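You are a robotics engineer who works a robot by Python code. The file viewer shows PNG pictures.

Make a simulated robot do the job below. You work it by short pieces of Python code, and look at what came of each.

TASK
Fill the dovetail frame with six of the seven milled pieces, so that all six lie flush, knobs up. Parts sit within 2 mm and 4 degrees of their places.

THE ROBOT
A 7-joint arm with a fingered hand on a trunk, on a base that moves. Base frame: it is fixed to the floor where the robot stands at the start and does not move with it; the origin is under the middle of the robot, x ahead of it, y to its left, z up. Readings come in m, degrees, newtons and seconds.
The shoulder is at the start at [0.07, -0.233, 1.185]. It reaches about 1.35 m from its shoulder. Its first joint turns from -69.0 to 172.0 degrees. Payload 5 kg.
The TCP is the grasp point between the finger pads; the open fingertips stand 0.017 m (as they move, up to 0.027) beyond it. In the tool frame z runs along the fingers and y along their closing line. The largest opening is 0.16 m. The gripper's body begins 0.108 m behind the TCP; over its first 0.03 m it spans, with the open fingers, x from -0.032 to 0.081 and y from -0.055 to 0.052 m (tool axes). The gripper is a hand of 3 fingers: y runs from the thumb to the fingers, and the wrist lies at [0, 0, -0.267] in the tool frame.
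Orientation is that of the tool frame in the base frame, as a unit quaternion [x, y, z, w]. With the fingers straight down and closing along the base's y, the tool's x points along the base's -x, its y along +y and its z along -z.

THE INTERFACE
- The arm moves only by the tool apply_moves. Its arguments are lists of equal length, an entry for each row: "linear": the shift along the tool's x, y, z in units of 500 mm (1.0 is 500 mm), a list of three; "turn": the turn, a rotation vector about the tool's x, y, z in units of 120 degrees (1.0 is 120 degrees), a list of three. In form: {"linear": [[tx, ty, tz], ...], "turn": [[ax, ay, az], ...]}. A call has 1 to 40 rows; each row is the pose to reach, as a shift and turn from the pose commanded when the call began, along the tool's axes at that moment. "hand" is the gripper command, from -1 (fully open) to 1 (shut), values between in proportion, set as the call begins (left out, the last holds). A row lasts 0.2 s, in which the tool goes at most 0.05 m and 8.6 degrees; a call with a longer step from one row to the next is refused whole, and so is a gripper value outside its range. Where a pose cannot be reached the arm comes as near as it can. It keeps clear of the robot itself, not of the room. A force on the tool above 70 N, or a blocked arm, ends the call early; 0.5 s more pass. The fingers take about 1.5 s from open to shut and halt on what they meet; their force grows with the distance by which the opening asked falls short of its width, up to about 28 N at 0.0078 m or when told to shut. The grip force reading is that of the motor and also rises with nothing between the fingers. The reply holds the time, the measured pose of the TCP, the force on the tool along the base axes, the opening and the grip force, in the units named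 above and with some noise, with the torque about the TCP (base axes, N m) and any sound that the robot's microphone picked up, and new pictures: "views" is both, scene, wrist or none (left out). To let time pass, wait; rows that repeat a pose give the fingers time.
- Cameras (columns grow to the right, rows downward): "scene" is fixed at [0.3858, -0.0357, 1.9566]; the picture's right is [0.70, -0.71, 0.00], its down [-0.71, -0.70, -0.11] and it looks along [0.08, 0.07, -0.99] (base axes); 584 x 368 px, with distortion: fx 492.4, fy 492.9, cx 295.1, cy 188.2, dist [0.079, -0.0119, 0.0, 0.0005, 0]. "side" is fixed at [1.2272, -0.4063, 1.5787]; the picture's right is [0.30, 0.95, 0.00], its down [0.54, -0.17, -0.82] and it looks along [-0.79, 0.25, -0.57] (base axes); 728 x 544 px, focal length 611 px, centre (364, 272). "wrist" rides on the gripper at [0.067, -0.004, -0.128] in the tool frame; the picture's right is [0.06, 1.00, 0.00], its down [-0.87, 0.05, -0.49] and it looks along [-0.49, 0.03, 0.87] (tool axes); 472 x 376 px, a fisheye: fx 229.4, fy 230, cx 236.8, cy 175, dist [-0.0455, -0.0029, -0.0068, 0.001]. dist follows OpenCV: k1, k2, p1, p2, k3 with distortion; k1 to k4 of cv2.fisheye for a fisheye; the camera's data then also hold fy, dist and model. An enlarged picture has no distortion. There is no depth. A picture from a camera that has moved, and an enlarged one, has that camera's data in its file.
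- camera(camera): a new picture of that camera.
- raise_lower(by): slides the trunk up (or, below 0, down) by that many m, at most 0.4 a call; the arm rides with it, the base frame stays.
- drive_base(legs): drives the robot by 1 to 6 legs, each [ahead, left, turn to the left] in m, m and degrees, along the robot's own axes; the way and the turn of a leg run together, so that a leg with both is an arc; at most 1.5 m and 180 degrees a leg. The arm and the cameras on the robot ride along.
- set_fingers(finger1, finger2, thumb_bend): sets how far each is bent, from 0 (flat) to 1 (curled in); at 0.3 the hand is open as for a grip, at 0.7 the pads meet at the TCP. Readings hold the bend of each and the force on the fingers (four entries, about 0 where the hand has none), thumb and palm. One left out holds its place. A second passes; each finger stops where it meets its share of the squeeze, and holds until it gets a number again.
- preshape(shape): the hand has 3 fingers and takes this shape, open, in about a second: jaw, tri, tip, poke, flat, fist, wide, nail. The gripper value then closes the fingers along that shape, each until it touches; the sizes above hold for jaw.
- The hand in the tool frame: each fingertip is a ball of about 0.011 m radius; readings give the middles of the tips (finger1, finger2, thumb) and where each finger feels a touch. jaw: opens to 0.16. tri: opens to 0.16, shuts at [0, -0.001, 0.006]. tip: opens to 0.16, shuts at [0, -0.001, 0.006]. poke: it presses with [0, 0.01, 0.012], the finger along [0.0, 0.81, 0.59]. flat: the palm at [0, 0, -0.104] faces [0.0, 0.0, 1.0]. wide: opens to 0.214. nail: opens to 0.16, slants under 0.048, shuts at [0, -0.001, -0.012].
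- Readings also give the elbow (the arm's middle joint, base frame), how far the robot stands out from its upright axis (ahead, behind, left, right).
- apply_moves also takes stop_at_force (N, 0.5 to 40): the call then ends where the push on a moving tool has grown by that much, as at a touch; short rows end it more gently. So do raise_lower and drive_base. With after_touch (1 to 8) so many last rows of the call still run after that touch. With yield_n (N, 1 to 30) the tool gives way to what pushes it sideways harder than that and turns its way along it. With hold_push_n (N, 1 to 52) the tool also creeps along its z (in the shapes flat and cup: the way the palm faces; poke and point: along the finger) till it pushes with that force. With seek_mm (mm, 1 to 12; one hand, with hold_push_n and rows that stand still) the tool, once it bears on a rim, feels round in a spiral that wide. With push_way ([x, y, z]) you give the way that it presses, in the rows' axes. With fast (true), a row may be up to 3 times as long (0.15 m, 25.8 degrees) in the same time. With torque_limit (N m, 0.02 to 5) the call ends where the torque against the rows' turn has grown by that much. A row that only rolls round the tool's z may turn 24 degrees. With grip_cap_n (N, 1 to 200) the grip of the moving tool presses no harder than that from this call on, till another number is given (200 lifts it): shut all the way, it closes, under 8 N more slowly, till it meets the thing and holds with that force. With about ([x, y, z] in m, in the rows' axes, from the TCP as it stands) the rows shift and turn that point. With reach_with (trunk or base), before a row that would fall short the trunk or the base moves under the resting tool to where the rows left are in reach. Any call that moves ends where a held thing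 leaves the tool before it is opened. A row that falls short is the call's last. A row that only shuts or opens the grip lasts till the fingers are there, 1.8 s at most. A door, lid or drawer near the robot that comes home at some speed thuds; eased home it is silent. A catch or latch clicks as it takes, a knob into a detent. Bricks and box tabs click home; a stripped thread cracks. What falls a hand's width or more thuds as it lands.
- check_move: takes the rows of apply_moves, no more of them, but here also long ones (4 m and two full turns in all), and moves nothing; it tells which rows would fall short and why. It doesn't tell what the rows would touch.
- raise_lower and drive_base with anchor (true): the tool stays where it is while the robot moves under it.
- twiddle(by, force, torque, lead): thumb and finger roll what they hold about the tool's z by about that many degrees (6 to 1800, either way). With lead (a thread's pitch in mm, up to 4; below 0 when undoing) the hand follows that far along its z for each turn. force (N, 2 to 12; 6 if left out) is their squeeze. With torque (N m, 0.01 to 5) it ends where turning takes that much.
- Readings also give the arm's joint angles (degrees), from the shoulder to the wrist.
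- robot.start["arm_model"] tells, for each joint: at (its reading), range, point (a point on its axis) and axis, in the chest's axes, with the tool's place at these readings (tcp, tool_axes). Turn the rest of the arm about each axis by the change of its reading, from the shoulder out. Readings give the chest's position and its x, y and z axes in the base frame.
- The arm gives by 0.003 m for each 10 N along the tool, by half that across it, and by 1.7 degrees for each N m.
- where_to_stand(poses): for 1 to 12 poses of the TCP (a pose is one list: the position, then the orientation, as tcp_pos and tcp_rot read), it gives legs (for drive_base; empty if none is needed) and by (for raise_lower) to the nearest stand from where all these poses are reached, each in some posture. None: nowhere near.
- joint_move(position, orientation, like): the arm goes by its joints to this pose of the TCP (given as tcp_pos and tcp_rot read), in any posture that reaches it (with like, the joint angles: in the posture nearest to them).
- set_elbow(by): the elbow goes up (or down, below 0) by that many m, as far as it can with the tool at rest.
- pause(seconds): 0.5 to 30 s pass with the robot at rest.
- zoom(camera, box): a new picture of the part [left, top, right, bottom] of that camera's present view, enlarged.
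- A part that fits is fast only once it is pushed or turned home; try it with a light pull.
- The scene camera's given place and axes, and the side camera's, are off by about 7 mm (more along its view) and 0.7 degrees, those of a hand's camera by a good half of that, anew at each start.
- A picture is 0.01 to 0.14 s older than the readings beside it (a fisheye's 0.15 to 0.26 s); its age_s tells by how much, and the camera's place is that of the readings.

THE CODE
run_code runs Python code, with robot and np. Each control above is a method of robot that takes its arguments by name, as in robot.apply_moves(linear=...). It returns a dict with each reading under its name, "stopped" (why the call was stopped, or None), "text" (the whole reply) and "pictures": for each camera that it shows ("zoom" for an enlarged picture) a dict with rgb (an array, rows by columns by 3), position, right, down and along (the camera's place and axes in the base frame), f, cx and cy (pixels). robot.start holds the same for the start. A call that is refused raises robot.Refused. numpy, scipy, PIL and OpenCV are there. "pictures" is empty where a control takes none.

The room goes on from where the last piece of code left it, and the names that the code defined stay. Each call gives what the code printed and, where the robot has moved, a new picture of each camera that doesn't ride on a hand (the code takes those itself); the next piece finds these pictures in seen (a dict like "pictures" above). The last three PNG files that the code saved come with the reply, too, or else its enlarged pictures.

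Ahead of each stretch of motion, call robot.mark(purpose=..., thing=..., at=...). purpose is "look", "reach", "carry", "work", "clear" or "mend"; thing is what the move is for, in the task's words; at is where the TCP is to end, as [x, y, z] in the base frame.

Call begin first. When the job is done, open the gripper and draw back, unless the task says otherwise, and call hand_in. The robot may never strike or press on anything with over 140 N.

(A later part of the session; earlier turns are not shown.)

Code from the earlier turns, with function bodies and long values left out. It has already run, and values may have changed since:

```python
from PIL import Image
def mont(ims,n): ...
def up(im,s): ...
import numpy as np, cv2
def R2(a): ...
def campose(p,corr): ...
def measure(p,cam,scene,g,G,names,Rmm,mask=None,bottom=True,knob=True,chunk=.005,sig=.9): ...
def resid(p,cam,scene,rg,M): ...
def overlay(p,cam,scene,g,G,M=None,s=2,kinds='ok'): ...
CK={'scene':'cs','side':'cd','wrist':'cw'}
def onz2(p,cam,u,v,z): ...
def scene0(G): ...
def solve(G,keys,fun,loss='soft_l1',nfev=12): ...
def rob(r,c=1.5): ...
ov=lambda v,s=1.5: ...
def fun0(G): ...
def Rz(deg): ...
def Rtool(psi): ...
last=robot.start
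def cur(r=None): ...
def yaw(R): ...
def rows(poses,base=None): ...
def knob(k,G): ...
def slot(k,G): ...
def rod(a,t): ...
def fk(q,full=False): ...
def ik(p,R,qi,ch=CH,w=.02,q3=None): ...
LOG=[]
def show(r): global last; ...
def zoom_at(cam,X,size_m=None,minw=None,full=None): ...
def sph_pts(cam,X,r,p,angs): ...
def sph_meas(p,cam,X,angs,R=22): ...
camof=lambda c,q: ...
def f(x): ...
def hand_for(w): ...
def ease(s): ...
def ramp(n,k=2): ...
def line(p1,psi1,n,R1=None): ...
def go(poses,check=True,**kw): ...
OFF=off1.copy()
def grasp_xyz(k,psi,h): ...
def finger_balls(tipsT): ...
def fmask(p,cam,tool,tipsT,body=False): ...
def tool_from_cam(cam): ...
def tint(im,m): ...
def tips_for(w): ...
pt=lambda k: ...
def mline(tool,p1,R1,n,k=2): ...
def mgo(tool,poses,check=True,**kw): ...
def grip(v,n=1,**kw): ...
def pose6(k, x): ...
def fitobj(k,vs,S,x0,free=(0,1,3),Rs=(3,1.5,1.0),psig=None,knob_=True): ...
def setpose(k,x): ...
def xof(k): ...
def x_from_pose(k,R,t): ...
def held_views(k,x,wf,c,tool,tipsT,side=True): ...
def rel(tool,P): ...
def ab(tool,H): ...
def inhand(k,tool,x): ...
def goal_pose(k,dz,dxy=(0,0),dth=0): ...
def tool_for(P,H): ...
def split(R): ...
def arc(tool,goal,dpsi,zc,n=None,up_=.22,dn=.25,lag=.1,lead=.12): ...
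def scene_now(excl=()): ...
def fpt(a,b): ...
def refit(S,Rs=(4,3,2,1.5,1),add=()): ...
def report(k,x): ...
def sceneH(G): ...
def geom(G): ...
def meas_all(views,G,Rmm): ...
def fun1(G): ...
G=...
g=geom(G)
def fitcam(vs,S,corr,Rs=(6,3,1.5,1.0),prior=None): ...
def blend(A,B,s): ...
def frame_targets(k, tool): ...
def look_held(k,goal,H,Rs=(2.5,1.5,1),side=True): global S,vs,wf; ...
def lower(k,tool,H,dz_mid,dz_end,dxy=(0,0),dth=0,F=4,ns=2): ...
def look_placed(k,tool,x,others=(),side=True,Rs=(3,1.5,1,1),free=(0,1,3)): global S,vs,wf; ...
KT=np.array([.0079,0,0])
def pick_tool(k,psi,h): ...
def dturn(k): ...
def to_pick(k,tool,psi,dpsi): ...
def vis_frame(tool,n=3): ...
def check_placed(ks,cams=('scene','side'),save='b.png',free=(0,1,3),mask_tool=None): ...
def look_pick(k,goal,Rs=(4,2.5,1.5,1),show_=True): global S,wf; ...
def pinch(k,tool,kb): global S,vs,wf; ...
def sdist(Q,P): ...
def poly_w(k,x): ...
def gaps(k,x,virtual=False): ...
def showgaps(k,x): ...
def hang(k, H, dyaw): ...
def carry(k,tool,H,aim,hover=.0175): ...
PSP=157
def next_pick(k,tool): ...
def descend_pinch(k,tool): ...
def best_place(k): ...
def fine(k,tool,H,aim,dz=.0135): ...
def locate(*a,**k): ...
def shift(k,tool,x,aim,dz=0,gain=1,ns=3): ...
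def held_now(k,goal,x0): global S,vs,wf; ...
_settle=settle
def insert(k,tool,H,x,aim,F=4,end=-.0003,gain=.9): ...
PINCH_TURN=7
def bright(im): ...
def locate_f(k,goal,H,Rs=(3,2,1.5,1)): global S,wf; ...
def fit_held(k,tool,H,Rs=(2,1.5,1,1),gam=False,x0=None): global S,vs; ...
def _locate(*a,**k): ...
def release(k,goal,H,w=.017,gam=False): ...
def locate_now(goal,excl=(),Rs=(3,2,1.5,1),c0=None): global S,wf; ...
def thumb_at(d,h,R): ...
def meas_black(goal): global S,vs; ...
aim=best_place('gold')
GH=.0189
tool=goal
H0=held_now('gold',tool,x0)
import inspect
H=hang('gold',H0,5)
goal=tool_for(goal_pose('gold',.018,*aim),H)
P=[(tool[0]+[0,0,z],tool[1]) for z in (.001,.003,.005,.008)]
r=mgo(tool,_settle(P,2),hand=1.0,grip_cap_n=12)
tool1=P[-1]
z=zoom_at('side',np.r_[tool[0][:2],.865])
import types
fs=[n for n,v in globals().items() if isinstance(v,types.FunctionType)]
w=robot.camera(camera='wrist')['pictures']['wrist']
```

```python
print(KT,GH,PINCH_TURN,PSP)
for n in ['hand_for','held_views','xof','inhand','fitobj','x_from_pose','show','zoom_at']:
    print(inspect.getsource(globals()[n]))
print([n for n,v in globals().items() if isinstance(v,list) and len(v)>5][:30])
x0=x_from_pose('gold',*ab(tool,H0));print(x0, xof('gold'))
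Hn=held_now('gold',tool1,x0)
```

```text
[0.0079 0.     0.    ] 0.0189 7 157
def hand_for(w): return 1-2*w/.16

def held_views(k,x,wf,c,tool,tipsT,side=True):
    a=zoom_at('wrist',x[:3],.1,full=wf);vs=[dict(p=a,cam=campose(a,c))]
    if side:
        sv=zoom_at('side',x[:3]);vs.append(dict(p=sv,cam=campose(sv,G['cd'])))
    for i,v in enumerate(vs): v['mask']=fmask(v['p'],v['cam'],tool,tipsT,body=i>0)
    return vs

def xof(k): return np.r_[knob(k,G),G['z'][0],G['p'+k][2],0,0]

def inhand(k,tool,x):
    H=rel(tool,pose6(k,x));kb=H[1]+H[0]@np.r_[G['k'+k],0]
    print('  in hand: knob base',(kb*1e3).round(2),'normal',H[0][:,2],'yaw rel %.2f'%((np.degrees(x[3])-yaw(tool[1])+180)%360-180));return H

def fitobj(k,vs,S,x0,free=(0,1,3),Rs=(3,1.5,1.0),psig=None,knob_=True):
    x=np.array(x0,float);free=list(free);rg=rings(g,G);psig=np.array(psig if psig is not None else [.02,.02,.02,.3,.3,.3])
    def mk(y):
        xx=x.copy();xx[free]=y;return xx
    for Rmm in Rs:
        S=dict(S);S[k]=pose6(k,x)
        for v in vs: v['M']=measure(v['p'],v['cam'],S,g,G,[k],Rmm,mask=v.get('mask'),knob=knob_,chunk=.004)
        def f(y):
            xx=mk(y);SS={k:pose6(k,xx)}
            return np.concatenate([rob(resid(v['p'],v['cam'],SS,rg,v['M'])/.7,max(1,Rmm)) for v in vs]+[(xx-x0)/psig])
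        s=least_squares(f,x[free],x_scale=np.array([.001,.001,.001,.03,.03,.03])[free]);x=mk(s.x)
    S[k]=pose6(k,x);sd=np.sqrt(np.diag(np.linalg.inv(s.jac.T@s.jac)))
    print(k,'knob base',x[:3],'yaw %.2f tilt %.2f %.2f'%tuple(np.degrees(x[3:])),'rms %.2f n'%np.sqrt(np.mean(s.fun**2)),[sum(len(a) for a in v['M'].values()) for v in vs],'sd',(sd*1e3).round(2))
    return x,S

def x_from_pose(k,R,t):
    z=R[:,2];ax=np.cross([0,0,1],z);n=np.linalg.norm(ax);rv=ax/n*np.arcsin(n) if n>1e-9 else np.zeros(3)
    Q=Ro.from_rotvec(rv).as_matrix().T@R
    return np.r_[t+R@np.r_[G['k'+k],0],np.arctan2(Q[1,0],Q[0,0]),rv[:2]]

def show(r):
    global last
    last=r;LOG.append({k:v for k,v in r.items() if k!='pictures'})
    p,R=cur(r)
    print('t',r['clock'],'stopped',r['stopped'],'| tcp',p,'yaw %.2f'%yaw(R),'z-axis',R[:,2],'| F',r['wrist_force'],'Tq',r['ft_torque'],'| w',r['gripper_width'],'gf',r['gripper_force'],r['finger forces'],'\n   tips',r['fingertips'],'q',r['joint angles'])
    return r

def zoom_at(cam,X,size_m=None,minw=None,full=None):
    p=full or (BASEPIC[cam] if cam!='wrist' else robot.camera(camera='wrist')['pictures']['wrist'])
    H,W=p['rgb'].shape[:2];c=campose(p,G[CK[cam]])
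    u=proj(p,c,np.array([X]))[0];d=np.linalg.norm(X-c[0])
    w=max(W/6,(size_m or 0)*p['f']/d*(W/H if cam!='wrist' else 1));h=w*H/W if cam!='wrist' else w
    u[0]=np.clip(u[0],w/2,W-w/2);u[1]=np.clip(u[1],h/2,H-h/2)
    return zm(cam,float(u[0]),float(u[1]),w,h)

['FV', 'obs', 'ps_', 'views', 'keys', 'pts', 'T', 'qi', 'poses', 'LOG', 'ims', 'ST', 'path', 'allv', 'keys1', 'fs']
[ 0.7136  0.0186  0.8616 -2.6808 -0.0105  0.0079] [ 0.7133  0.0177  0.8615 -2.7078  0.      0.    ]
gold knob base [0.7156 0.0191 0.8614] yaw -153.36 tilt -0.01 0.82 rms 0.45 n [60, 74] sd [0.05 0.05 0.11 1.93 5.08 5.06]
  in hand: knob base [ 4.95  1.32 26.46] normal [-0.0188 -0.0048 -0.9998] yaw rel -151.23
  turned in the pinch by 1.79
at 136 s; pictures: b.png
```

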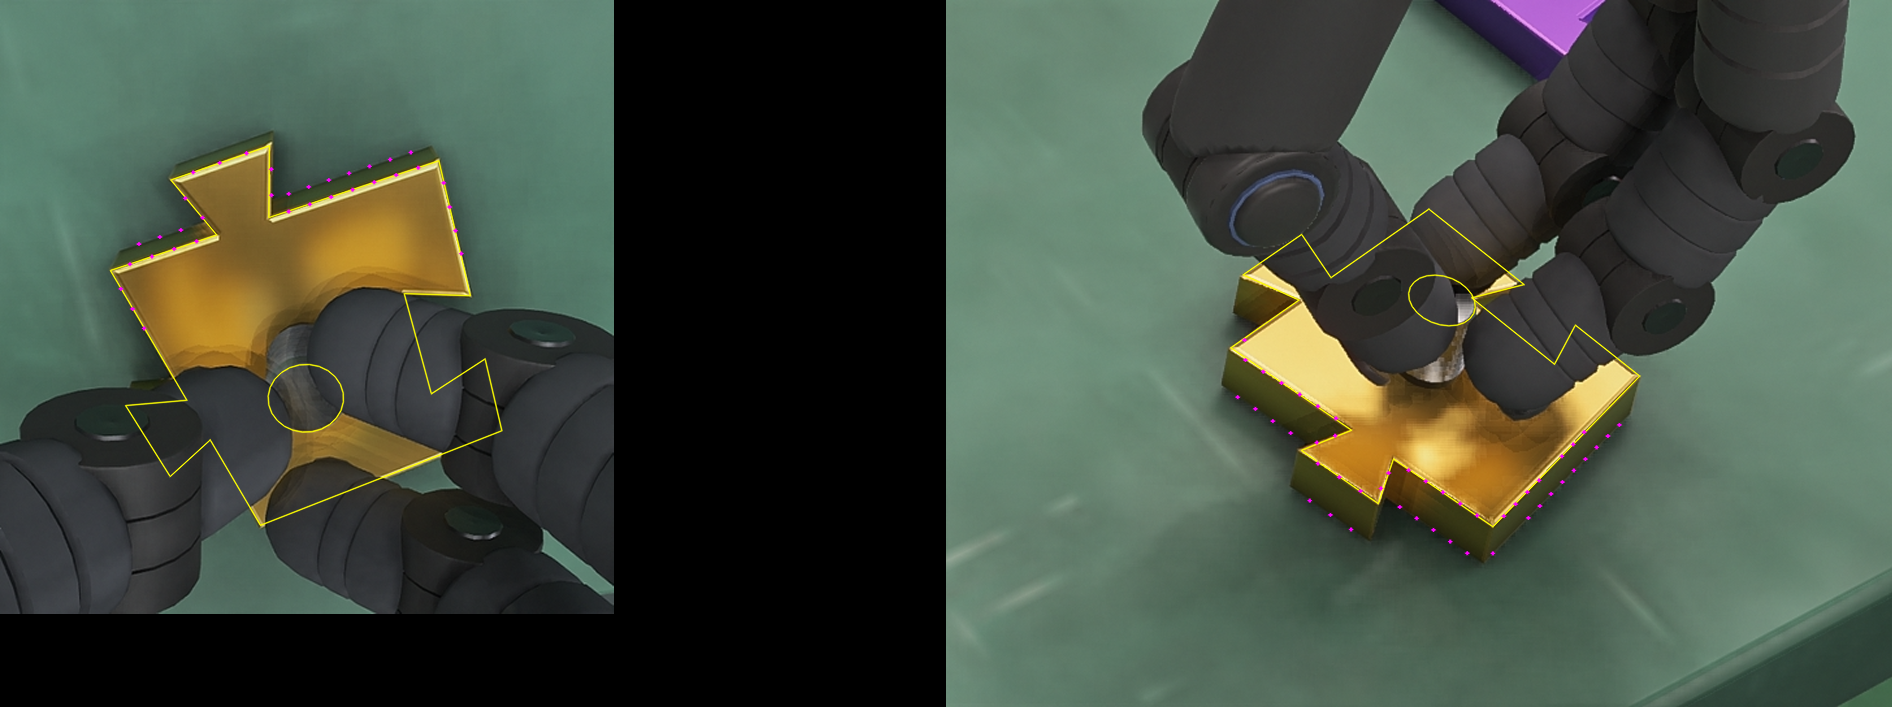

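```python
for r in LOG:
    if r['gripper_width']<.03:
        print(r['clock'],str(r['stopped'])[:22],'z',r['tcp_pos'][2],'F',r.get('mean force',r['wrist_force']),'w',r['gripper_width'],'gf',r['gripper_force'],r['finger forces'],r.get('touch'))
```

```text
17.8 None z 0.8845 F [0.0, 0.6, 0.0] w 0.0221 gf 0.0 [0.0, 0.0, 0.0, 0.0, 0.0, 0.1] None
19.3 None z 0.8843 F [-0.05, -0.05, -0.07] w 0.0 gf 19.7 [0.1, 0.0, 0.0, 0.0, 0.1, 0.0] None
20.6 None z 0.9118 F [-0.9, 0.0, 0.0] w 0.0 gf 27.9 [0.0, 0.0, 0.0, 0.0, 0.0, 0.1] None
26.6 None z 0.9052 F [-0.9, -0.1, 0.4] w 0.0208 gf 0.1 [0.1, 0.0, 0.0, 0.0, 0.1, 0.0] None
28.1 None z 0.8826 F [0.0, 0.5, -0.3] w 0.0208 gf 0.0 [0.0, 0.0, 0.1, 0.1, 0.0, 0.0] None
29.4 None z 0.8812 F [-0.19, 0.34, 0.07] w 0.0007 gf 5.0 [2.6, 2.4, 0.1, 0.1, 3.7, 0.0] [[0.0065, 0.0065, 0.006], [-0.0068, 0.0082, 0.0062], [0.0, -0.0016, 0.0048]]
30.8 None z 0.8943 F [-0.06, 0.12, -0.28] w 0.0001 gf 6.9 [0.1, 0.0, 0.0, 0.0, 0.0, 0.1] None
32.5 None z 0.8898 F [-0.7, -0.2, -0.4] w 0.0212 gf 0.0 [0.0, 0.1, 0.0, 0.1, 0.0, 0.0] None
33.9 stopped in row 3: the  z 0.8814 F [0.1, -0.1, 0.0] w 0.0213 gf 0.0 [0.0, 0.0, 0.1, 0.0, 0.9, 0.1] [None, None, [0.0019, -0.025, 0.0192]]
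34.6 None z 0.8816 F [-0.4, 0.14, 0.76] w 0.0223 gf 0.0 [0.0, 0.0, 0.1, 0.0, 0.0, 0.1] None
36.3 None z 0.8817 F [-0.13, -0.2, 0.19] w 0.0026 gf 12.1 [8.4, 0.0, 0.1, 0.0, 9.0, 0.0] [[0.0118, 0.0081, 0.007], None, [0.004, -0.0039, 0.0033]]
37.6 None z 0.8925 F [-0.41, -0.36, -1.13] w 0.0026 gf 12.3 [8.2, 0.0, 0.0, 0.0, 9.4, 0.0] [[0.0108, 0.0084, 0.0063], None, [0.0031, -0.0044, 0.0058]]
42.9 None z 0.9074 F [-0.04, 0.04, -1.24] w 0.002 gf 11.9 [9.1, 0.0, 0.0, 0.1, 9.9, 0.0] [[0.0109, 0.0081, 0.0053], None, [0.0036, -0.005, 0.0044]]
44.5 None z 0.8928 F [-0.17, -0.18, -0.98] w 0.002 gf 12.1 [9.1, 0.0, 0.0, 0.1, 9.8, 0.0] [[0.0103, 0.0078, 0.0056], None, [0.0045, -0.0046, 0.0054]]
45.9 stopped in row 4: the  z 0.89 F [1.6, -0.4, -1.6] w 0.0019 gf 12.4 [9.9, 0.0, 0.0, 0.0, 10.5, 0.1] [[0.0112, 0.0084, 0.0063], None, [0.004, -0.0057, 0.0046]]
47.5 None z 0.8904 F [0.26, -0.14, 0.09] w 0.025 gf 0.2 [0.0, 0.1, 0.1, 0.0, 0.3, 0.1] [None, None, [-0.0044, -0.0287, 0.019]]
51.4 None z 0.9012 F [0.14, -0.02, 0.02] w 0.0223 gf 0.1 [0.0, 0.1, 0.0, 0.0, 0.0, 0.1] None
53.0 None z 0.8847 F [0.34, -0.05, -0.06] w 0.0223 gf 0.1 [0.0, 0.0, 0.0, 0.0, 0.0, 0.1] None
55.1 None z 0.8814 F [0.19, -0.5, 0.06] w 0.0036 gf 7.7 [5.1, 0.0, 0.1, 0.0, 5.1, 0.0] [[0.0114, 0.006, 0.0072], None, [0.0051, -0.006, 0.0043]]
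59.1 None z 0.9074 F [0.1, 0.1, -1.07] w 0.0016 gf 11.7 [9.3, 0.0, 0.1, 0.0, 9.8, 0.1] [[0.0107, 0.0072, 0.0073], None, [0.0039, -0.0048, 0.0057]]
60.3 None z 0.9034 F [-0.03, 0.1, -1.29] w 0.0028 gf 11.8 [9.8, 0.0, 0.0, 0.0, 10.2, 0.0] [[0.0109, 0.0075, 0.0066], None, [0.0039, -0.0062, 0.0054]]
62.3 stopped in row 7: the  z 0.8891 F [-0.8, 0.1, 0.0] w 0.003 gf 12.7 [10.2, 0.0, 0.0, 0.1, 11.3, 0.1] [[0.0107, 0.0064, 0.0061], None, [0.0029, -0.0071, 0.0059]]
63.7 None z 0.8893 F [-0.18, -0.48, 0.9] w 0.0207 gf 0.0 [0.0, 0.1, 0.0, 0.0, 2.0, 0.1] [None, None, [-0.0045, -0.0259, 0.0178]]
67.4 None z 0.9002 F [0.27, -0.34, -0.23] w 0.0165 gf 0.0 [0.0, 0.0, 0.0, 0.0, 0.2, 0.1] None
69.0 None z 0.8822 F [0.13, 0.16, -0.55] w 0.0165 gf 0.1 [0.0, 0.0, 0.1, 0.1, 0.0, 0.0] None
70.4 None z 0.8822 F [-0.21, 0.08, 0.21] w 0.0025 gf 12.7 [8.8, 0.1, 0.0, 0.0, 8.9, 0.1] [[0.0116, 0.0068, 0.0071], None, [0.0042, -0.0045, 0.0047]]
74.3 None z 0.9052 F [-0.26, 0.12, -1.21] w 0.0026 gf 11.8 [9.5, 0.0, 0.1, 0.0, 10.0, 0.1] [[0.0122, 0.0075, 0.006], None, [0.0032, -0.005, 0.0045]]
75.8 None z 0.9017 F [0.22, -0.07, -1.25] w 0.002 gf 11.9 [9.3, 0.0, 0.1, 0.0, 9.7, 0.0] [[0.0123, 0.0071, 0.0063], None, [0.0036, -0.0051, 0.0049]]
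76.7 None z 0.9015 F [0.39, -0.15, -1.1] w 0.002 gf 12.2 [9.2, 0.1, 0.0, 0.0, 9.5, 0.1] [[0.0122, 0.0066, 0.0075], None, [0.0046, -0.0049, 0.0052]]
78.5 None z 0.8894 F [-0.53, 0.28, -1.13] w 0.002 gf 12.4 [9.3, 0.0, 0.1, 0.1, 10.8, 0.1] [[0.0114, 0.0067, 0.0064], None, [0.0033, -0.0059, 0.0056]]
80.0 None z 0.8916 F [0.02, -0.1, 0.92] w 0.0193 gf 0.1 [0.1, 0.1, 0.0, 0.1, 1.9, 0.1] [None, None, [-0.0048, -0.0252, 0.0191]]
84.5 None z 0.9016 F [0.21, 0.17, 0.21] w 0.0172 gf 0.1 [0.1, 0.0, 0.0, 0.0, 0.0, 0.0] None
86.5 stopped in row 7: the  z 0.8808 F [0.63, 0.22, 0.44] w 0.0172 gf 0.0 [1.9, 0.1, 0.1, 0.0, 0.1, 0.1] [[0.0112, 0.0173, 0.0181], None, None]
87.6 None z 0.8809 F [-0.17, 0.2, 2.18] w 0.0063 gf 5.5 [2.6, 0.0, 0.0, 0.0, 2.3, 0.0] [[0.012, 0.0069, 0.0092], None, [0.0036, -0.0074, 0.006]]
88.4 None z 0.881 F [0.44, -0.51, 0.77] w 0.0047 gf 5.2 [3.5, 0.1, 0.0, 0.0, 4.7, 0.0] [[0.0122, 0.005, 0.0074], None, [0.0036, -0.008, 0.007]]
93.1 None z 0.9035 F [0.12, -0.13, -1.34] w 0.0031 gf 11.8 [8.5, 0.0, 0.1, 0.0, 10.3, 0.0] [[0.0123, 0.0067, 0.0064], None, [0.0025, -0.007, 0.0064]]
94.7 None z 0.9036 F [-0.21, -0.04, -1.25] w 0.0031 gf 11.4 [8.6, 0.0, 0.0, 0.0, 10.5, 0.1] [[0.0119, 0.0073, 0.0066], None, [0.0034, -0.0062, 0.0056]]
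96.7 None z 0.8891 F [-0.53, -0.52, -0.79] w 0.0031 gf 12.3 [9.3, 0.1, 0.1, 0.0, 10.6, 0.1] [[0.0118, 0.0071, 0.0059], None, [0.0049, -0.0061, 0.0059]]
97.9 None z 0.8894 F [-0.15, -0.08, 0.02] w 0.0181 gf 0.0 [0.0, 0.1, 0.1, 0.1, 0.0, 0.1] None
101.5 None z 0.901 F [-0.02, 0.19, -0.09] w 0.0188 gf 0.0 [0.0, 0.1, 0.0, 0.1, 0.1, 0.0] None
103.1 None z 0.8819 F [0.36, 0.09, 0.08] w 0.0188 gf 0.0 [0.1, 0.1, 0.0, 0.1, 0.0, 0.0] None
104.4 None z 0.8816 F [-0.03, -0.21, 0.48] w 0.0049 gf 9.8 [5.5, 0.0, 0.0, 0.0, 5.6, 0.0] [[0.0109, 0.0086, 0.0056], None, [0.0042, -0.0052, 0.0034]]
108.4 None z 0.9089 F [-0.01, -0.03, -3.38] w 0.0031 gf 11.9 [8.7, 0.0, 0.1, 0.1, 8.7, 0.0] [[0.0111, 0.0078, 0.0063], None, [0.0033, -0.0036, 0.0051]]
109.8 None z 0.9036 F [-0.16, -0.22, -3.14] w 0.0031 gf 12.1 [8.5, 0.0, 0.1, 0.0, 8.8, 0.1] [[0.0113, 0.0073, 0.0062], None, [0.0026, -0.004, 0.0056]]
111.8 None z 0.8902 F [-0.43, 0.46, -0.02] w 0.0022 gf 12.1 [9.6, 0.1, 0.0, 0.1, 10.0, 0.0] [[0.0112, 0.0082, 0.006], None, [0.0026, -0.0035, 0.0047]]
113.1 None z 0.8901 F [-0.29, -0.07, 2.17] w 0.0192 gf 0.0 [0.1, 0.1, 0.1, 0.0, 3.4, 0.0] [None, None, [-0.0067, -0.0244, 0.0183]]
118.5 None z 0.8992 F [-0.19, 0.43, -0.2] w 0.0176 gf 0.1 [0.0, 0.1, 0.1, 0.1, 0.1, 0.0] None
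122.7 None z 0.8898 F [0.09, 0.14, -0.42] w 0.0176 gf 0.0 [0.0, 0.0, 0.0, 0.1, 0.0, 0.0] None
124.0 None z 0.8896 F [-0.67, -0.46, -0.13] w 0.0172 gf 0.1 [0.0, 0.0, 0.0, 0.0, 1.1, 0.1] [None, None, [-0.0085, -0.0139, 0.0051]]
128.9 None z 0.9074 F [0.19, 0.3, 0.37] w 0.0168 gf 0.0 [0.0, 0.0, 0.1, 0.0, 0.1, 0.0] None
130.9 stopped in row 7: the  z 0.8806 F [-0.2, -0.62, 5.2] w 0.0169 gf 0.1 [0.0, 0.1, 0.1, 0.0, 1.3, 0.1] [None, None, [0.0057, -0.0228, 0.0193]]
131.8 None z 0.8806 F [0.21, -0.16, 0.74] w 0.0062 gf 9.5 [2.3, 0.0, 0.0, 0.0, 0.7, 0.0] [[0.0168, 0.0102, 0.0147], None, [0.0043, -0.0054, 0.0037]]
133.4 None z 0.8808 F [0.06, 0.6, -0.38] w 0.0059 gf 5.2 [3.2, 0.1, 0.0, 0.0, 3.6, 0.1] [[0.0096, 0.0066, 0.0062], None, [0.0031, -0.0044, 0.0047]]
133.9 None z 0.8808 F [0.75, -0.47, -0.47] w 0.0059 gf 5.5 [3.1, 0.0, 0.1, 0.1, 3.6, 0.0] [[0.0097, 0.0077, 0.0072], None, [0.0025, -0.0048, 0.0035]]
135.6 None z 0.8901 F [-0.92, -0.28, 0.92] w 0.0034 gf 4.7 [2.1, 0.0, 0.1, 0.0, 2.1, 0.0] [[0.0102, 0.0058, 0.0109], None, [0.0033, -0.0048, 0.0095]]
at 136 s; pictures: none, as the robot has not moved
```

```python
x0=np.r_[0.7156,0.0191,G['z'][0],np.radians(-153.36),0,0]
vs=[]
for c in ('scene','side'):
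    q=zoom_at(c,x0[:3]);v=dict(p=q,cam=campose(q,G[CK[c]]));v['mask']=fmask(q,v['cam'],tool1,last['fingertips'],body=True);vs.append(v)
xg,S=fitobj('gold',vs,scene_now(),x0,free=(0,1,3),Rs=(2.5,1.5,1,1))
Image.fromarray(mont([overlay(v['p'],v['cam'],S,g,G,v['M'],1.3) for v in vs],2)).save('b.png')
print(xg, xof('gold'))
```

```text
gold knob base [0.7159 0.019  0.8615] yaw -153.50 tilt 0.00 0.00 rms 0.50 n [6, 67] sd [0.07 0.07 2.9 ]
[ 0.7159  0.019   0.8615 -2.679   0.      0.    ] [ 0.7133  0.0177  0.8615 -2.7078  0.      0.    ]
at 136 s; pictures: b.png
```

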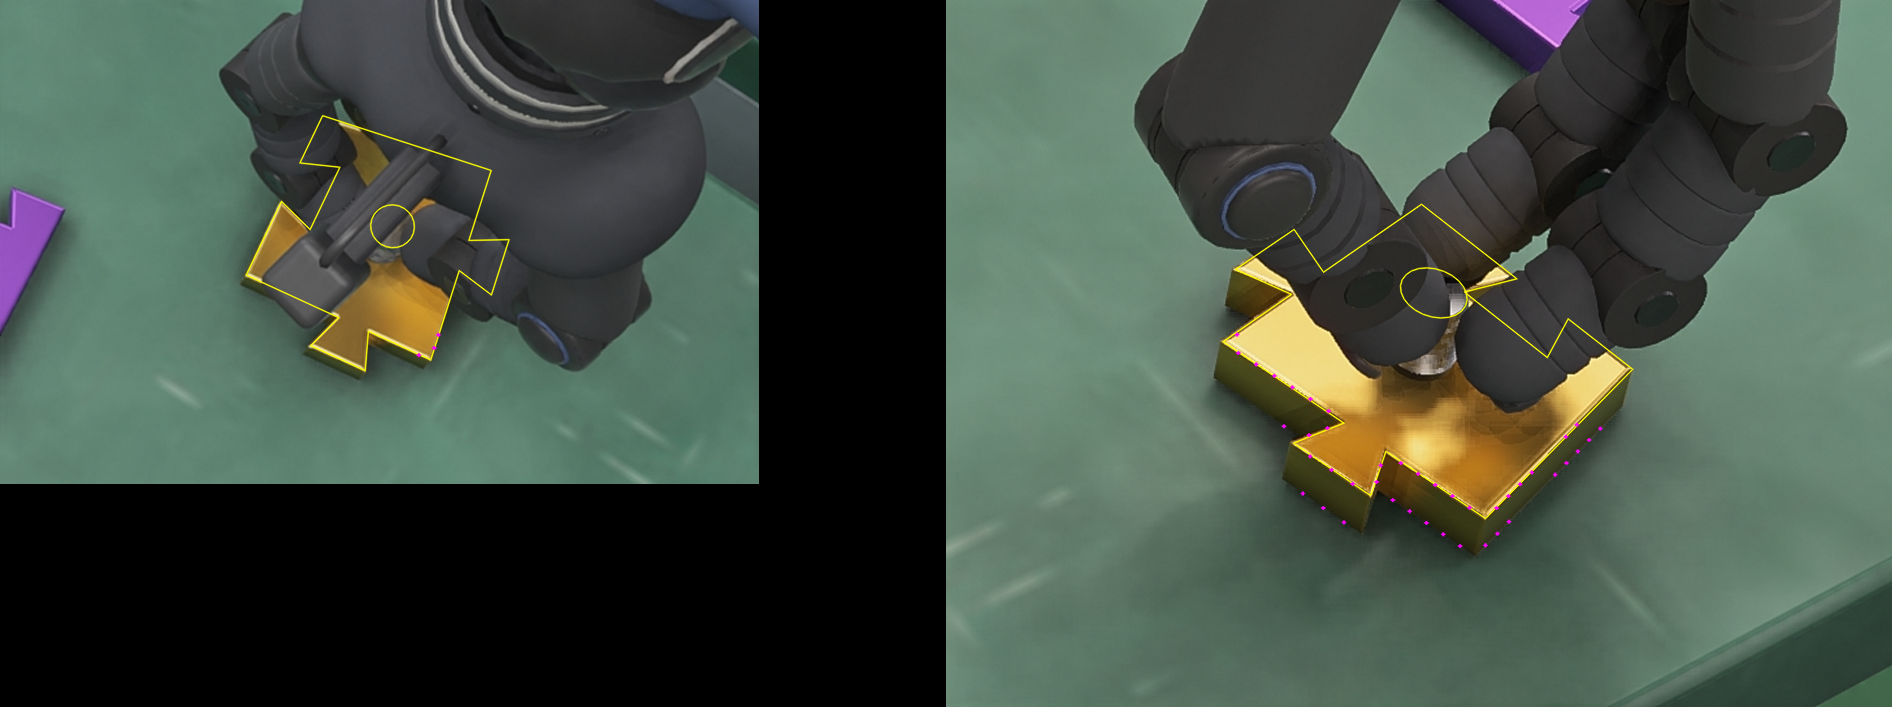

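```python
pg_old=G['pgold'].copy()
G['pgold']=np.r_[xg[:2]-R2(xg[3])@G['kgold'],xg[3]]
tool2,kb=look_pick('gold',tool1,Rs=(3,2,1.5,1))
print(tool2[0],yaw(tool2[1]),tool2[1][:,2],cur()[0])
```

```text
corr [-2.7514 -2.7961 -1.5829 -1.7145  0.0433  1.6413] rms 0.42 n 56 
 tool in model [0.7211 0.0181 0.888 ] yaw -2.14 z-axis [ 0.0074 -0.0024 -1.    ] minus reading [ 1.4533 -2.0264 -2.1119]
  knob in tool [ 5.4   0.77 26.46]
[0.7211 0.0181 0.888 ] -2.1395100475697415 [ 0.0074 -0.0024 -1.    ] [0.7196 0.0201 0.8901]
at 136 s; pictures: 619_zoom.png
```

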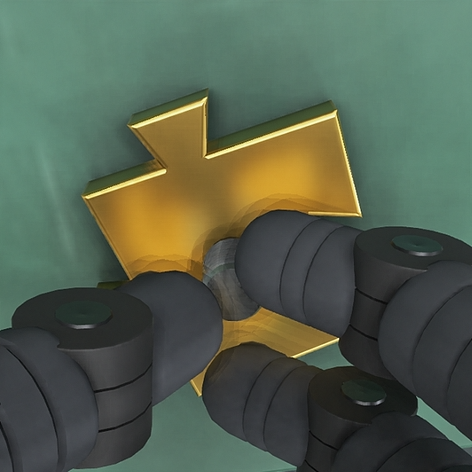

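```python
goal=(np.r_[knob('gold',G),G['z'][0]+.0194]-tool2[1]@KT,tool2[1])
goal=(np.r_[goal[0][:2],G['z'][0]+.0194],goal[1])
robot.mark(purpose='mend',thing='gold piece',at=(goal[0]-[.0015,-.002,-.002]).tolist())
P=[tool2]+[(np.r_[(tool2[0]+(goal[0]-tool2[0])*sx)[:2],tool2[0][2]+(goal[0][2]-tool2[0][2])*sz],tool2[1]) for sx,sz in ((.3,0),(.8,.2),(1,.6),(1,1))]
r=mgo(tool2,P+[P[-1]]*3,hand=hand_for(.017),stop_at_force=3)
print(r.get('touch'),r.get('mean force'))
tool,kb=look_pick('gold',goal,Rs=(2,1.5,1))
```

```text
t 137.9 stopped None | tcp [0.7218 0.0199 0.8822] yaw -2.18 z-axis [ 0.0078 -0.0081 -0.9999] | F [-0.1, -0.6, -0.4] Tq [-0.01, -0.06, -0.01] | w 0.0169 gf 0.1 [0.0, 0.1, 0.0, 0.0, 0.1, 0.0] 
   tips [[0.0145, 0.0188, 0.0075], [-0.0152, 0.019, 0.0061], [0.0001, -0.0202, 0.0049]] q [89.4, 14.3, -117.8, 94.4, -62.5, -3.5, 81.7]
None [0.21, 0.32, 0.17]
corr [-4.8391 -2.5892 -1.2196 -2.3356 -0.1864  1.9151] rms 0.47 n 79 
 tool in model [0.7236 0.0172 0.88  ] yaw -2.12 z-axis [ 0.0047 -0.0046 -1.    ] minus reading [ 1.818  -2.6715 -2.1884]
  knob in tool [ 7.88  1.55 18.48]
at 138 s; pictures: scene, side, 623_zoom.png
```

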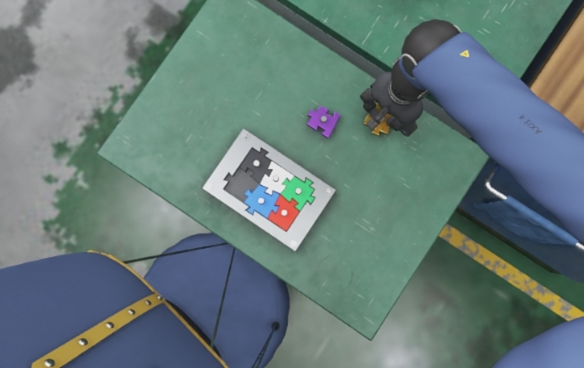

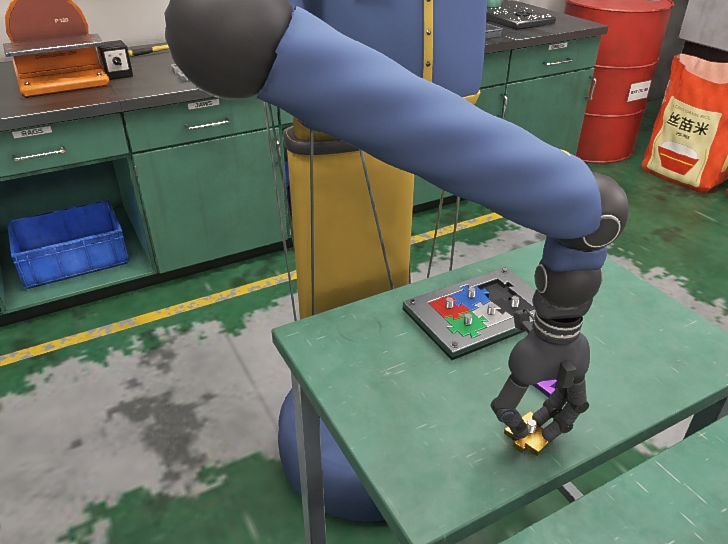

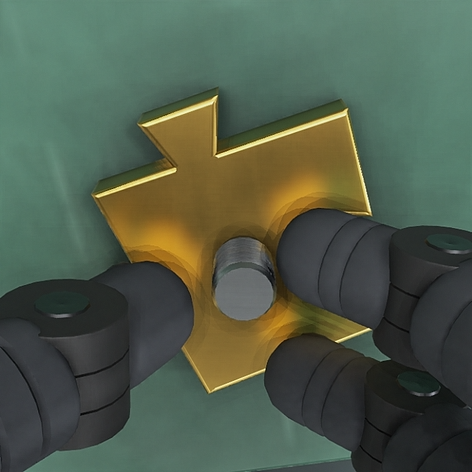

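```python
r=grip(1.0,n=2,grip_cap_n=12);print(r.get('touch'),r.get('mean force'))
x0=xof('gold');x0[3]+=np.radians(2.5)
H0=held_now('gold',tool,x0)
```

```text
t 139.2 stopped None | tcp [0.7218 0.0196 0.8822] yaw -2.18 z-axis [ 0.0078 -0.0081 -0.9999] | F [0.8, 0.0, 0.0] Tq [0.04, 0.02, 0.0] | w 0.0024 gf 5.5 [3.6, 0.1, 0.1, 0.1, 4.3, 0.1] 
   tips [[0.0146, 0.0171, 0.0067], [-0.0151, 0.007, 0.0049], [0.0001, -0.0115, 0.0048]] q [89.4, 14.3, -117.8, 94.4, -62.5, -3.5, 81.7]
[[0.0107, 0.0099, 0.0072], None, [0.0041, -0.0022, 0.0057]] [-0.21, -0.03, -0.01]
gold knob base [0.716  0.02   0.8612] yaw -152.58 tilt -0.73 0.07 rms 0.52 n [62, 48] sd [0.05 0.06 0.13 1.76 6.49 4.82]
  in hand: knob base [ 7.85  2.54 18.79] normal [-0.0056  0.0083 -0.9999] yaw rel -150.46
  turned in the pinch by 0.91
at 139 s; pictures: scene, side, b.png
```

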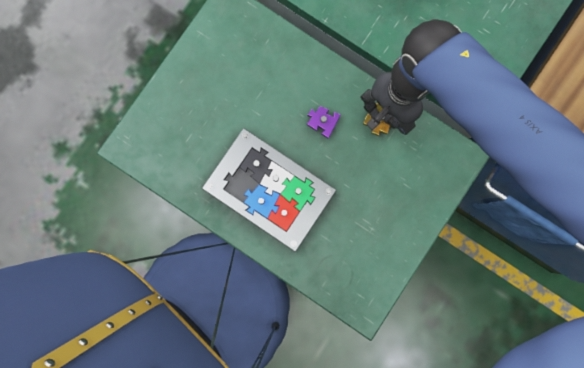

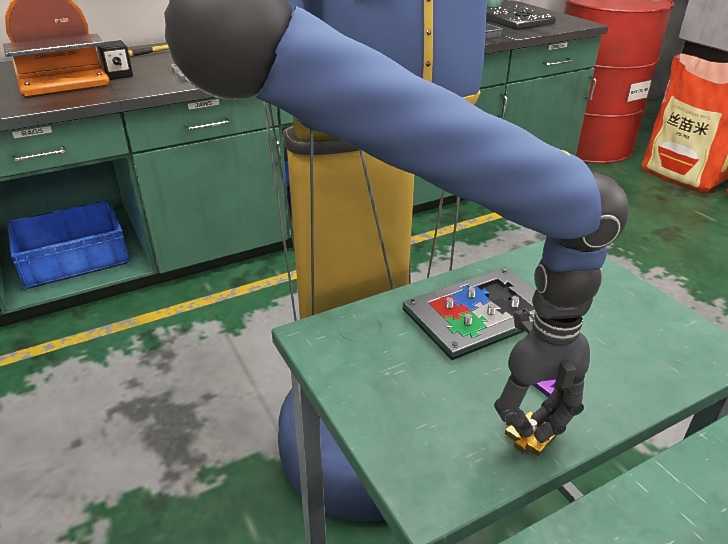

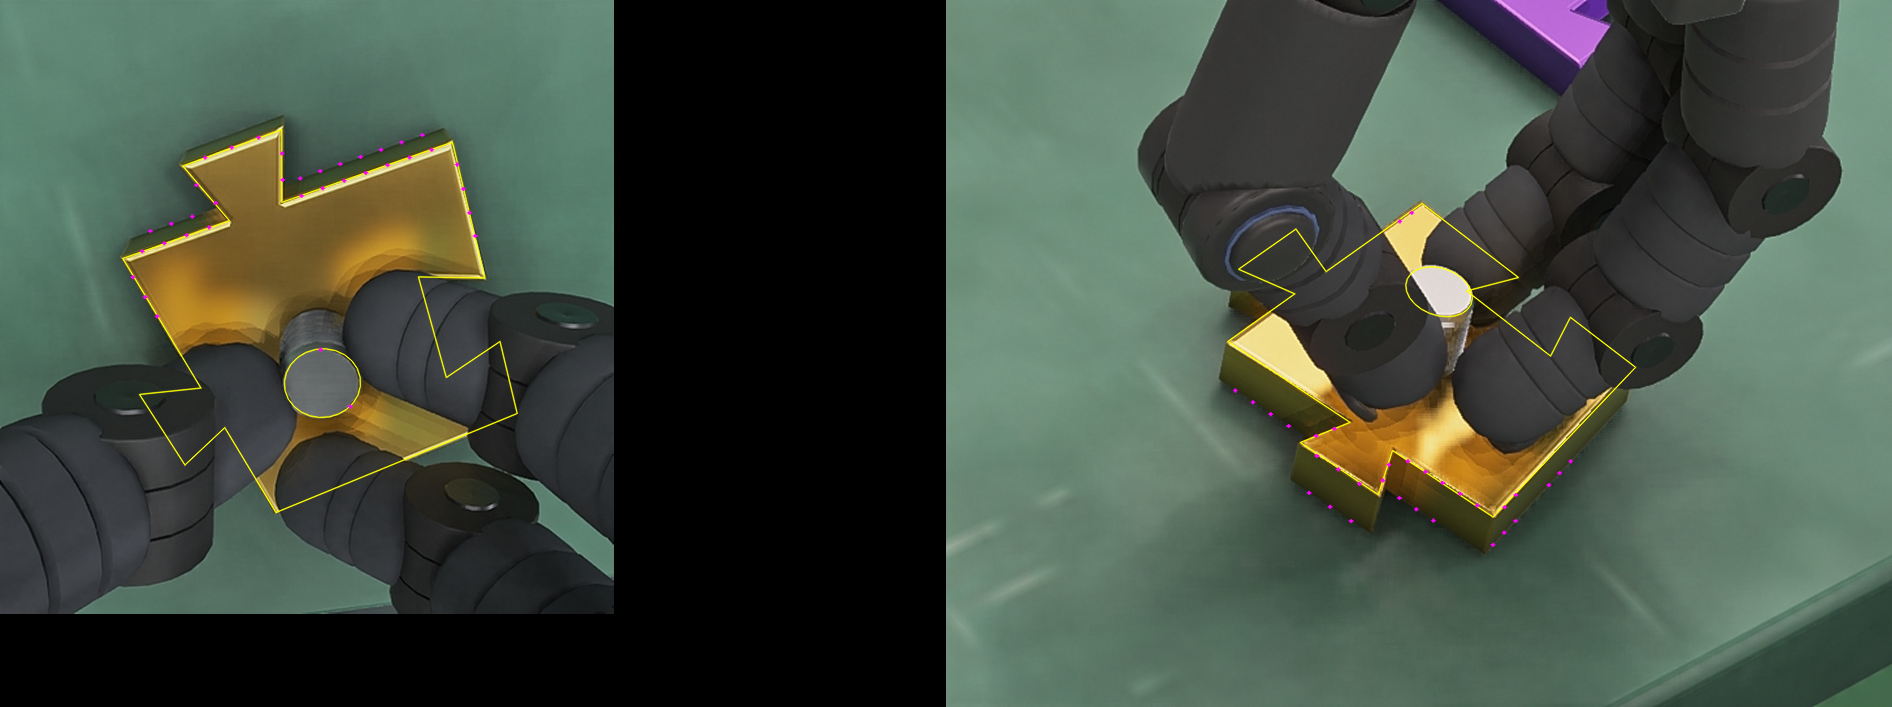

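```python
r=grip(1.0,n=3,grip_cap_n=15);print(r['text'])
```

```text
t 140.0 stopped None | tcp [0.7218 0.0198 0.8822] yaw -2.18 z-axis [ 0.0099 -0.0062 -0.9999] | F [0.3, -1.0, 0.7] Tq [-0.02, 0.02, -0.04] | w 0.0026 gf 7.0 [4.8, 0.0, 0.1, 0.0, 5.6, 0.0] 
   tips [[0.0146, 0.0171, 0.0067], [-0.015, 0.0066, 0.0037], [0.0001, -0.0115, 0.0048]] q [89.4, 14.3, -117.8, 94.4, -62.5, -3.5, 81.7]
clock: 140.0
tcp_pos: [0.7218, 0.0198, 0.8822]
tcp_rot: [0.019, 1.0, -0.003, 0.005]
wrist_force: [0.3, -1.0, 0.7]
mean force: [0.36, -0.79, -0.13]
ft_torque: [-0.02, 0.02, -0.04]
gripper_width: 0.0026
gripper_force: 7.0
shape: tip
bend: [0.67, 0.72, 0.7]
finger forces: [4.8, 0.0, 0.1, 0.0, 5.6, 0.0]
fingertips: [[0.0146, 0.0171, 0.0067], [-0.015, 0.0066, 0.0037], [0.0001, -0.0115, 0.0048]]
touch: [[0.0118, 0.0101, 0.0072], -, [0.0041, -0.0031, 0.0046]]
joint angles: [89.4, 14.3, -117.8, 94.4, -62.5, -3.5, 81.7]
elbow: [0.6207, -0.3424, 1.4478]
joints allow a turn about the tool's z of: [100.0, -260.0]
trunk travel left (down, up): [-0.86, 0.08]
robot x, y, heading: [-0.0008, 0.0009, -0.4]
stands out: [0.785, 0.28, 0.28, 0.432]
chest position: [0.0077, -0.0032, 1.4685]
chest axes: [[1.0, 0.0, -0.0052], [0.0, 1.0, 0.0023], [0.0052, -0.0023, 1.0]]
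at 140 s; pictures: scene, side
```

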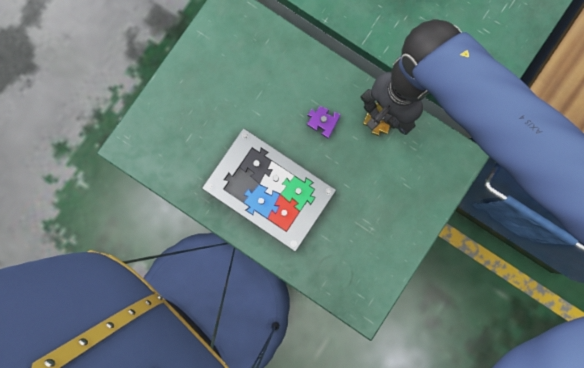

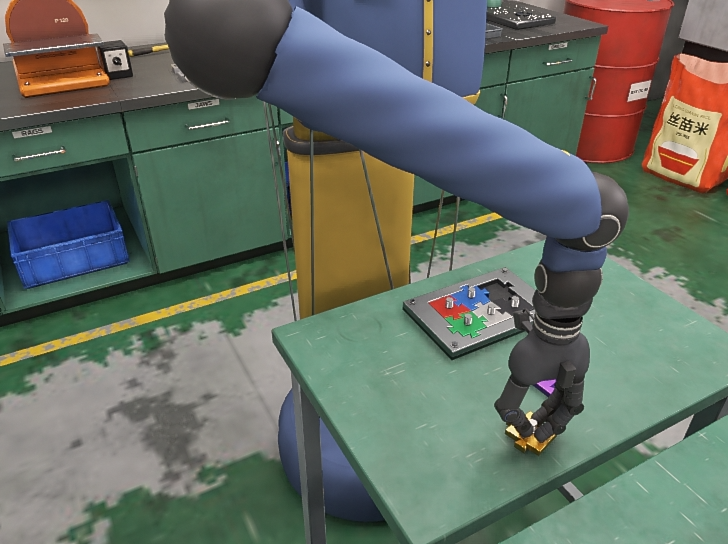

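```python
for r in LOG:
    if r['gripper_width']<.01 and r['clock']>35:
        t=np.array(r['fingertips'])*1e3
        print(r['clock'],'gf',r['gripper_force'],r['finger forces'][0],r['finger forces'][4],r['bend'],t.round(1).tolist(),'d13 %.1f'%np.linalg.norm(t[0]-t[2]),'d23 %.1f'%np.linalg.norm(t[1]-t[2]))
```

```text
36.3 gf 12.1 8.4 9.0 [0.68, 0.73, 0.69] [[14.9, 15.0, 6.8], [-15.0, 2.6, 2.4], [0.0, -12.0, 3.5]] d13 31.0 d23 21.0
37.6 gf 12.3 8.2 9.4 [0.68, 0.73, 0.69] [[14.9, 15.0, 6.8], [-15.2, 2.4, 2.7], [0.0, -12.0, 3.5]] d13 31.0 d23 21.0
42.9 gf 11.9 9.1 9.9 [0.68, 0.73, 0.69] [[15.0, 14.0, 7.9], [-15.2, 2.4, 2.7], [-0.4, -13.2, 4.5]] d13 31.4 d23 21.6
44.5 gf 12.1 9.1 9.8 [0.68, 0.73, 0.69] [[15.0, 14.0, 7.9], [-15.2, 2.4, 2.7], [-0.4, -13.2, 4.5]] d13 31.4 d23 21.6
45.9 gf 12.4 9.9 10.5 [0.68, 0.73, 0.69] [[15.0, 14.0, 7.9], [-15.2, 2.4, 2.7], [-0.4, -13.2, 4.5]] d13 31.4 d23 21.6
55.1 gf 7.7 5.1 5.1 [0.68, 0.72, 0.68] [[14.7, 13.4, 6.4], [-15.0, 6.0, 5.3], [0.4, -15.7, 4.7]] d13 32.5 d23 26.6
59.1 gf 11.7 9.3 9.8 [0.68, 0.73, 0.69] [[14.7, 13.4, 6.4], [-15.5, 2.8, 2.5], [0.2, -13.6, 4.7]] d13 30.7 d23 22.8
60.3 gf 11.8 9.8 10.2 [0.69, 0.73, 0.68] [[14.7, 13.4, 6.4], [-15.5, 2.8, 2.5], [0.4, -13.8, 4.0]] d13 30.8 d23 23.0
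62.3 gf 12.7 10.2 11.3 [0.69, 0.73, 0.68] [[14.7, 13.4, 6.4], [-15.5, 2.8, 2.5], [0.4, -13.8, 4.0]] d13 30.8 d23 23.0
70.4 gf 12.7 8.8 8.9 [0.68, 0.73, 0.69] [[15.0, 14.5, 7.0], [-15.0, 3.4, 3.2], [-0.4, -13.4, 3.9]] d13 32.0 d23 22.3
74.3 gf 11.8 9.5 10.0 [0.68, 0.73, 0.69] [[15.0, 14.5, 7.0], [-15.0, 3.4, 3.2], [-0.4, -13.4, 3.9]] d13 32.0 d23 22.3
75.8 gf 11.9 9.3 9.7 [0.68, 0.73, 0.69] [[15.0, 14.5, 7.0], [-15.0, 3.4, 3.2], [-0.4, -13.4, 3.9]] d13 32.0 d23 22.3
76.7 gf 12.2 9.2 9.5 [0.68, 0.73, 0.69] [[15.0, 14.5, 7.0], [-15.0, 3.4, 3.2], [-0.4, -13.4, 3.9]] d13 32.0 d23 22.3
78.5 gf 12.4 9.3 10.8 [0.68, 0.73, 0.69] [[15.0, 14.5, 7.0], [-15.0, 3.4, 3.2], [-0.4, -13.4, 3.9]] d13 32.0 d23 22.3
87.6 gf 5.5 2.6 2.3 [0.68, 0.71, 0.67] [[15.2, 14.6, 6.0], [-15.3, 9.6, 6.5], [0.3, -16.2, 3.9]] d13 34.3 d23 30.3
88.4 gf 5.2 3.5 4.7 [0.68, 0.72, 0.68] [[15.2, 14.6, 6.0], [-15.4, 6.6, 4.8], [0.1, -14.9, 5.7]] d13 33.1 d23 26.5
93.1 gf 11.8 8.5 10.3 [0.68, 0.73, 0.69] [[15.5, 14.3, 6.7], [-15.3, 2.3, 3.4], [-0.1, -12.6, 4.8]] d13 31.2 d23 21.3
94.7 gf 11.4 8.6 10.5 [0.68, 0.73, 0.69] [[15.5, 14.3, 6.7], [-15.3, 2.3, 3.4], [-0.1, -12.6, 4.8]] d13 31.2 d23 21.3
96.7 gf 12.3 9.3 10.6 [0.68, 0.73, 0.69] [[15.5, 14.3, 6.7], [-15.3, 2.3, 3.4], [-0.1, -12.6, 4.8]] d13 31.2 d23 21.3
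104.4 gf 9.8 5.5 5.6 [0.68, 0.72, 0.68] [[14.7, 15.0, 7.5], [-14.9, 5.9, 3.4], [-0.8, -13.2, 3.1]] d13 32.5 d23 23.7
108.4 gf 11.9 8.7 8.7 [0.68, 0.73, 0.69] [[14.7, 15.0, 7.5], [-15.4, 3.2, 3.2], [0.5, -12.4, 3.9]] d13 31.1 d23 22.3
109.8 gf 12.1 8.5 8.8 [0.68, 0.73, 0.69] [[14.7, 15.0, 7.5], [-15.4, 3.2, 3.2], [0.5, -12.4, 3.9]] d13 31.1 d23 22.3
111.8 gf 12.1 9.6 10.0 [0.68, 0.73, 0.69] [[14.7, 15.0, 7.5], [-15.4, 3.2, 3.2], [0.5, -12.4, 3.9]] d13 31.1 d23 22.3
131.8 gf 9.5 2.3 0.7 [0.68, 0.71, 0.67] [[15.5, 13.3, 5.8], [-14.5, 8.1, 6.0], [0.1, -16.3, 3.6]] d13 33.4 d23 28.5
133.4 gf 5.2 3.2 3.6 [0.68, 0.71, 0.68] [[15.5, 13.3, 5.8], [-14.7, 6.8, 5.0], [0.7, -15.1, 3.9]] d13 32.1 d23 26.8
133.9 gf 5.5 3.1 3.6 [0.68, 0.71, 0.68] [[15.5, 13.3, 5.8], [-14.7, 6.8, 5.0], [0.7, -15.1, 3.9]] d13 32.1 d23 26.8
135.6 gf 4.7 2.1 2.1 [0.7, 0.72, 0.69] [[15.7, 10.9, 5.7], [-15.0, 7.0, 4.9], [-0.3, -12.1, 3.6]] d13 28.1 d23 24.1
139.2 gf 5.5 3.6 4.3 [0.67, 0.71, 0.7] [[14.6, 17.1, 6.7], [-15.1, 7.0, 4.9], [0.1, -11.5, 4.8]] d13 32.1 d23 23.9
140.0 gf 7.0 4.8 5.6 [0.67, 0.72, 0.7] [[14.6, 17.1, 6.7], [-15.0, 6.6, 3.7], [0.1, -11.5, 4.8]] d13 32.1 d23 23.6
at 140 s; pictures: none, as the robot has not moved
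```

```python
r=show(robot.pause(seconds=1.0));print(r.get('touch'),r.get('mean force'),r['bend'])
```

```text
t 141.0 stopped None | tcp [0.7218 0.0198 0.8822] yaw -2.18 z-axis [ 0.0099 -0.0062 -0.9999] | F [-0.2, -0.5, 0.3] Tq [0.0, 0.0, -0.02] | w 0.0023 gf 6.7 [5.1, 0.1, 0.0, 0.1, 5.7, 0.0] 
   tips [[0.0146, 0.0171, 0.0067], [-0.015, 0.0066, 0.0037], [0.0001, -0.0115, 0.0048]] q [89.4, 14.3, -117.8, 94.4, -62.5, -3.5, 81.7]
[[0.0106, 0.0096, 0.0071], None, [0.0037, -0.0028, 0.005]] [0.2, -0.76, 0.0] [0.67, 0.72, 0.7]
at 141 s; pictures: scene, side
```

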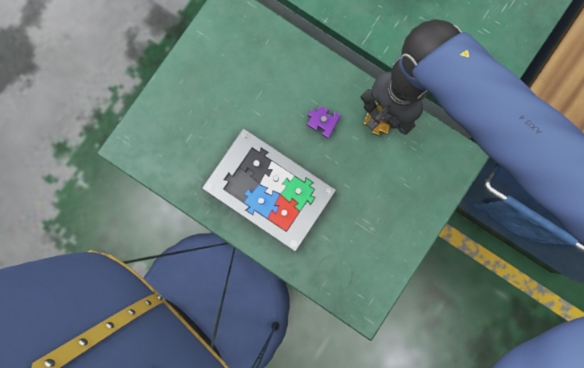

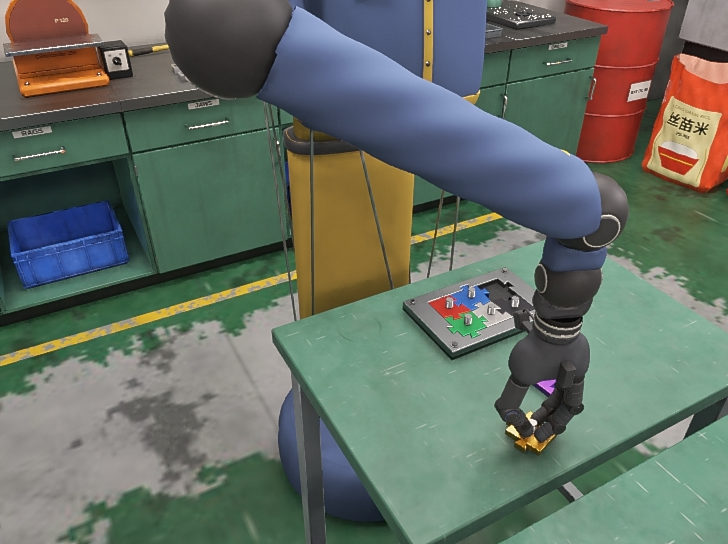

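```python
r=grip(1.0,n=3,grip_cap_n=25);print(r.get('touch'),r.get('mean force'),r['bend'])
x0=x_from_pose('gold',*ab(tool,H0))
H0=held_now('gold',tool,x0)
```

```text
t 141.7 stopped None | tcp [0.7218 0.0197 0.8821] yaw -2.18 z-axis [ 0.0099 -0.0062 -0.9999] | F [-0.1, -0.9, -0.5] Tq [0.02, 0.0, 0.02] | w 0.0018 gf 10.9 [7.7, 0.0, 0.0, 0.0, 9.2, 0.0] 
   tips [[0.0146, 0.0171, 0.0067], [-0.0147, 0.0048, 0.0026], [0.0001, -0.011, 0.005]] q [89.4, 14.3, -117.8, 94.4, -62.5, -3.5, 81.7]
[[0.0104, 0.0095, 0.0078], None, [0.0024, -0.0019, 0.0045]] [-0.05, -0.44, 0.34] [0.67, 0.73, 0.7]
gold knob base [0.716  0.0207 0.861 ] yaw -151.39 tilt -1.41 0.27 rms 0.47 n [64, 55] sd [0.05 0.05 0.1  1.66 5.64 3.88]
  in hand: knob base [ 7.81  3.25 18.96] normal [-0.0086  0.0204 -0.9998] yaw rel -149.26
  turned in the pinch by 2.11
at 142 s; pictures: scene, side, b.png
```

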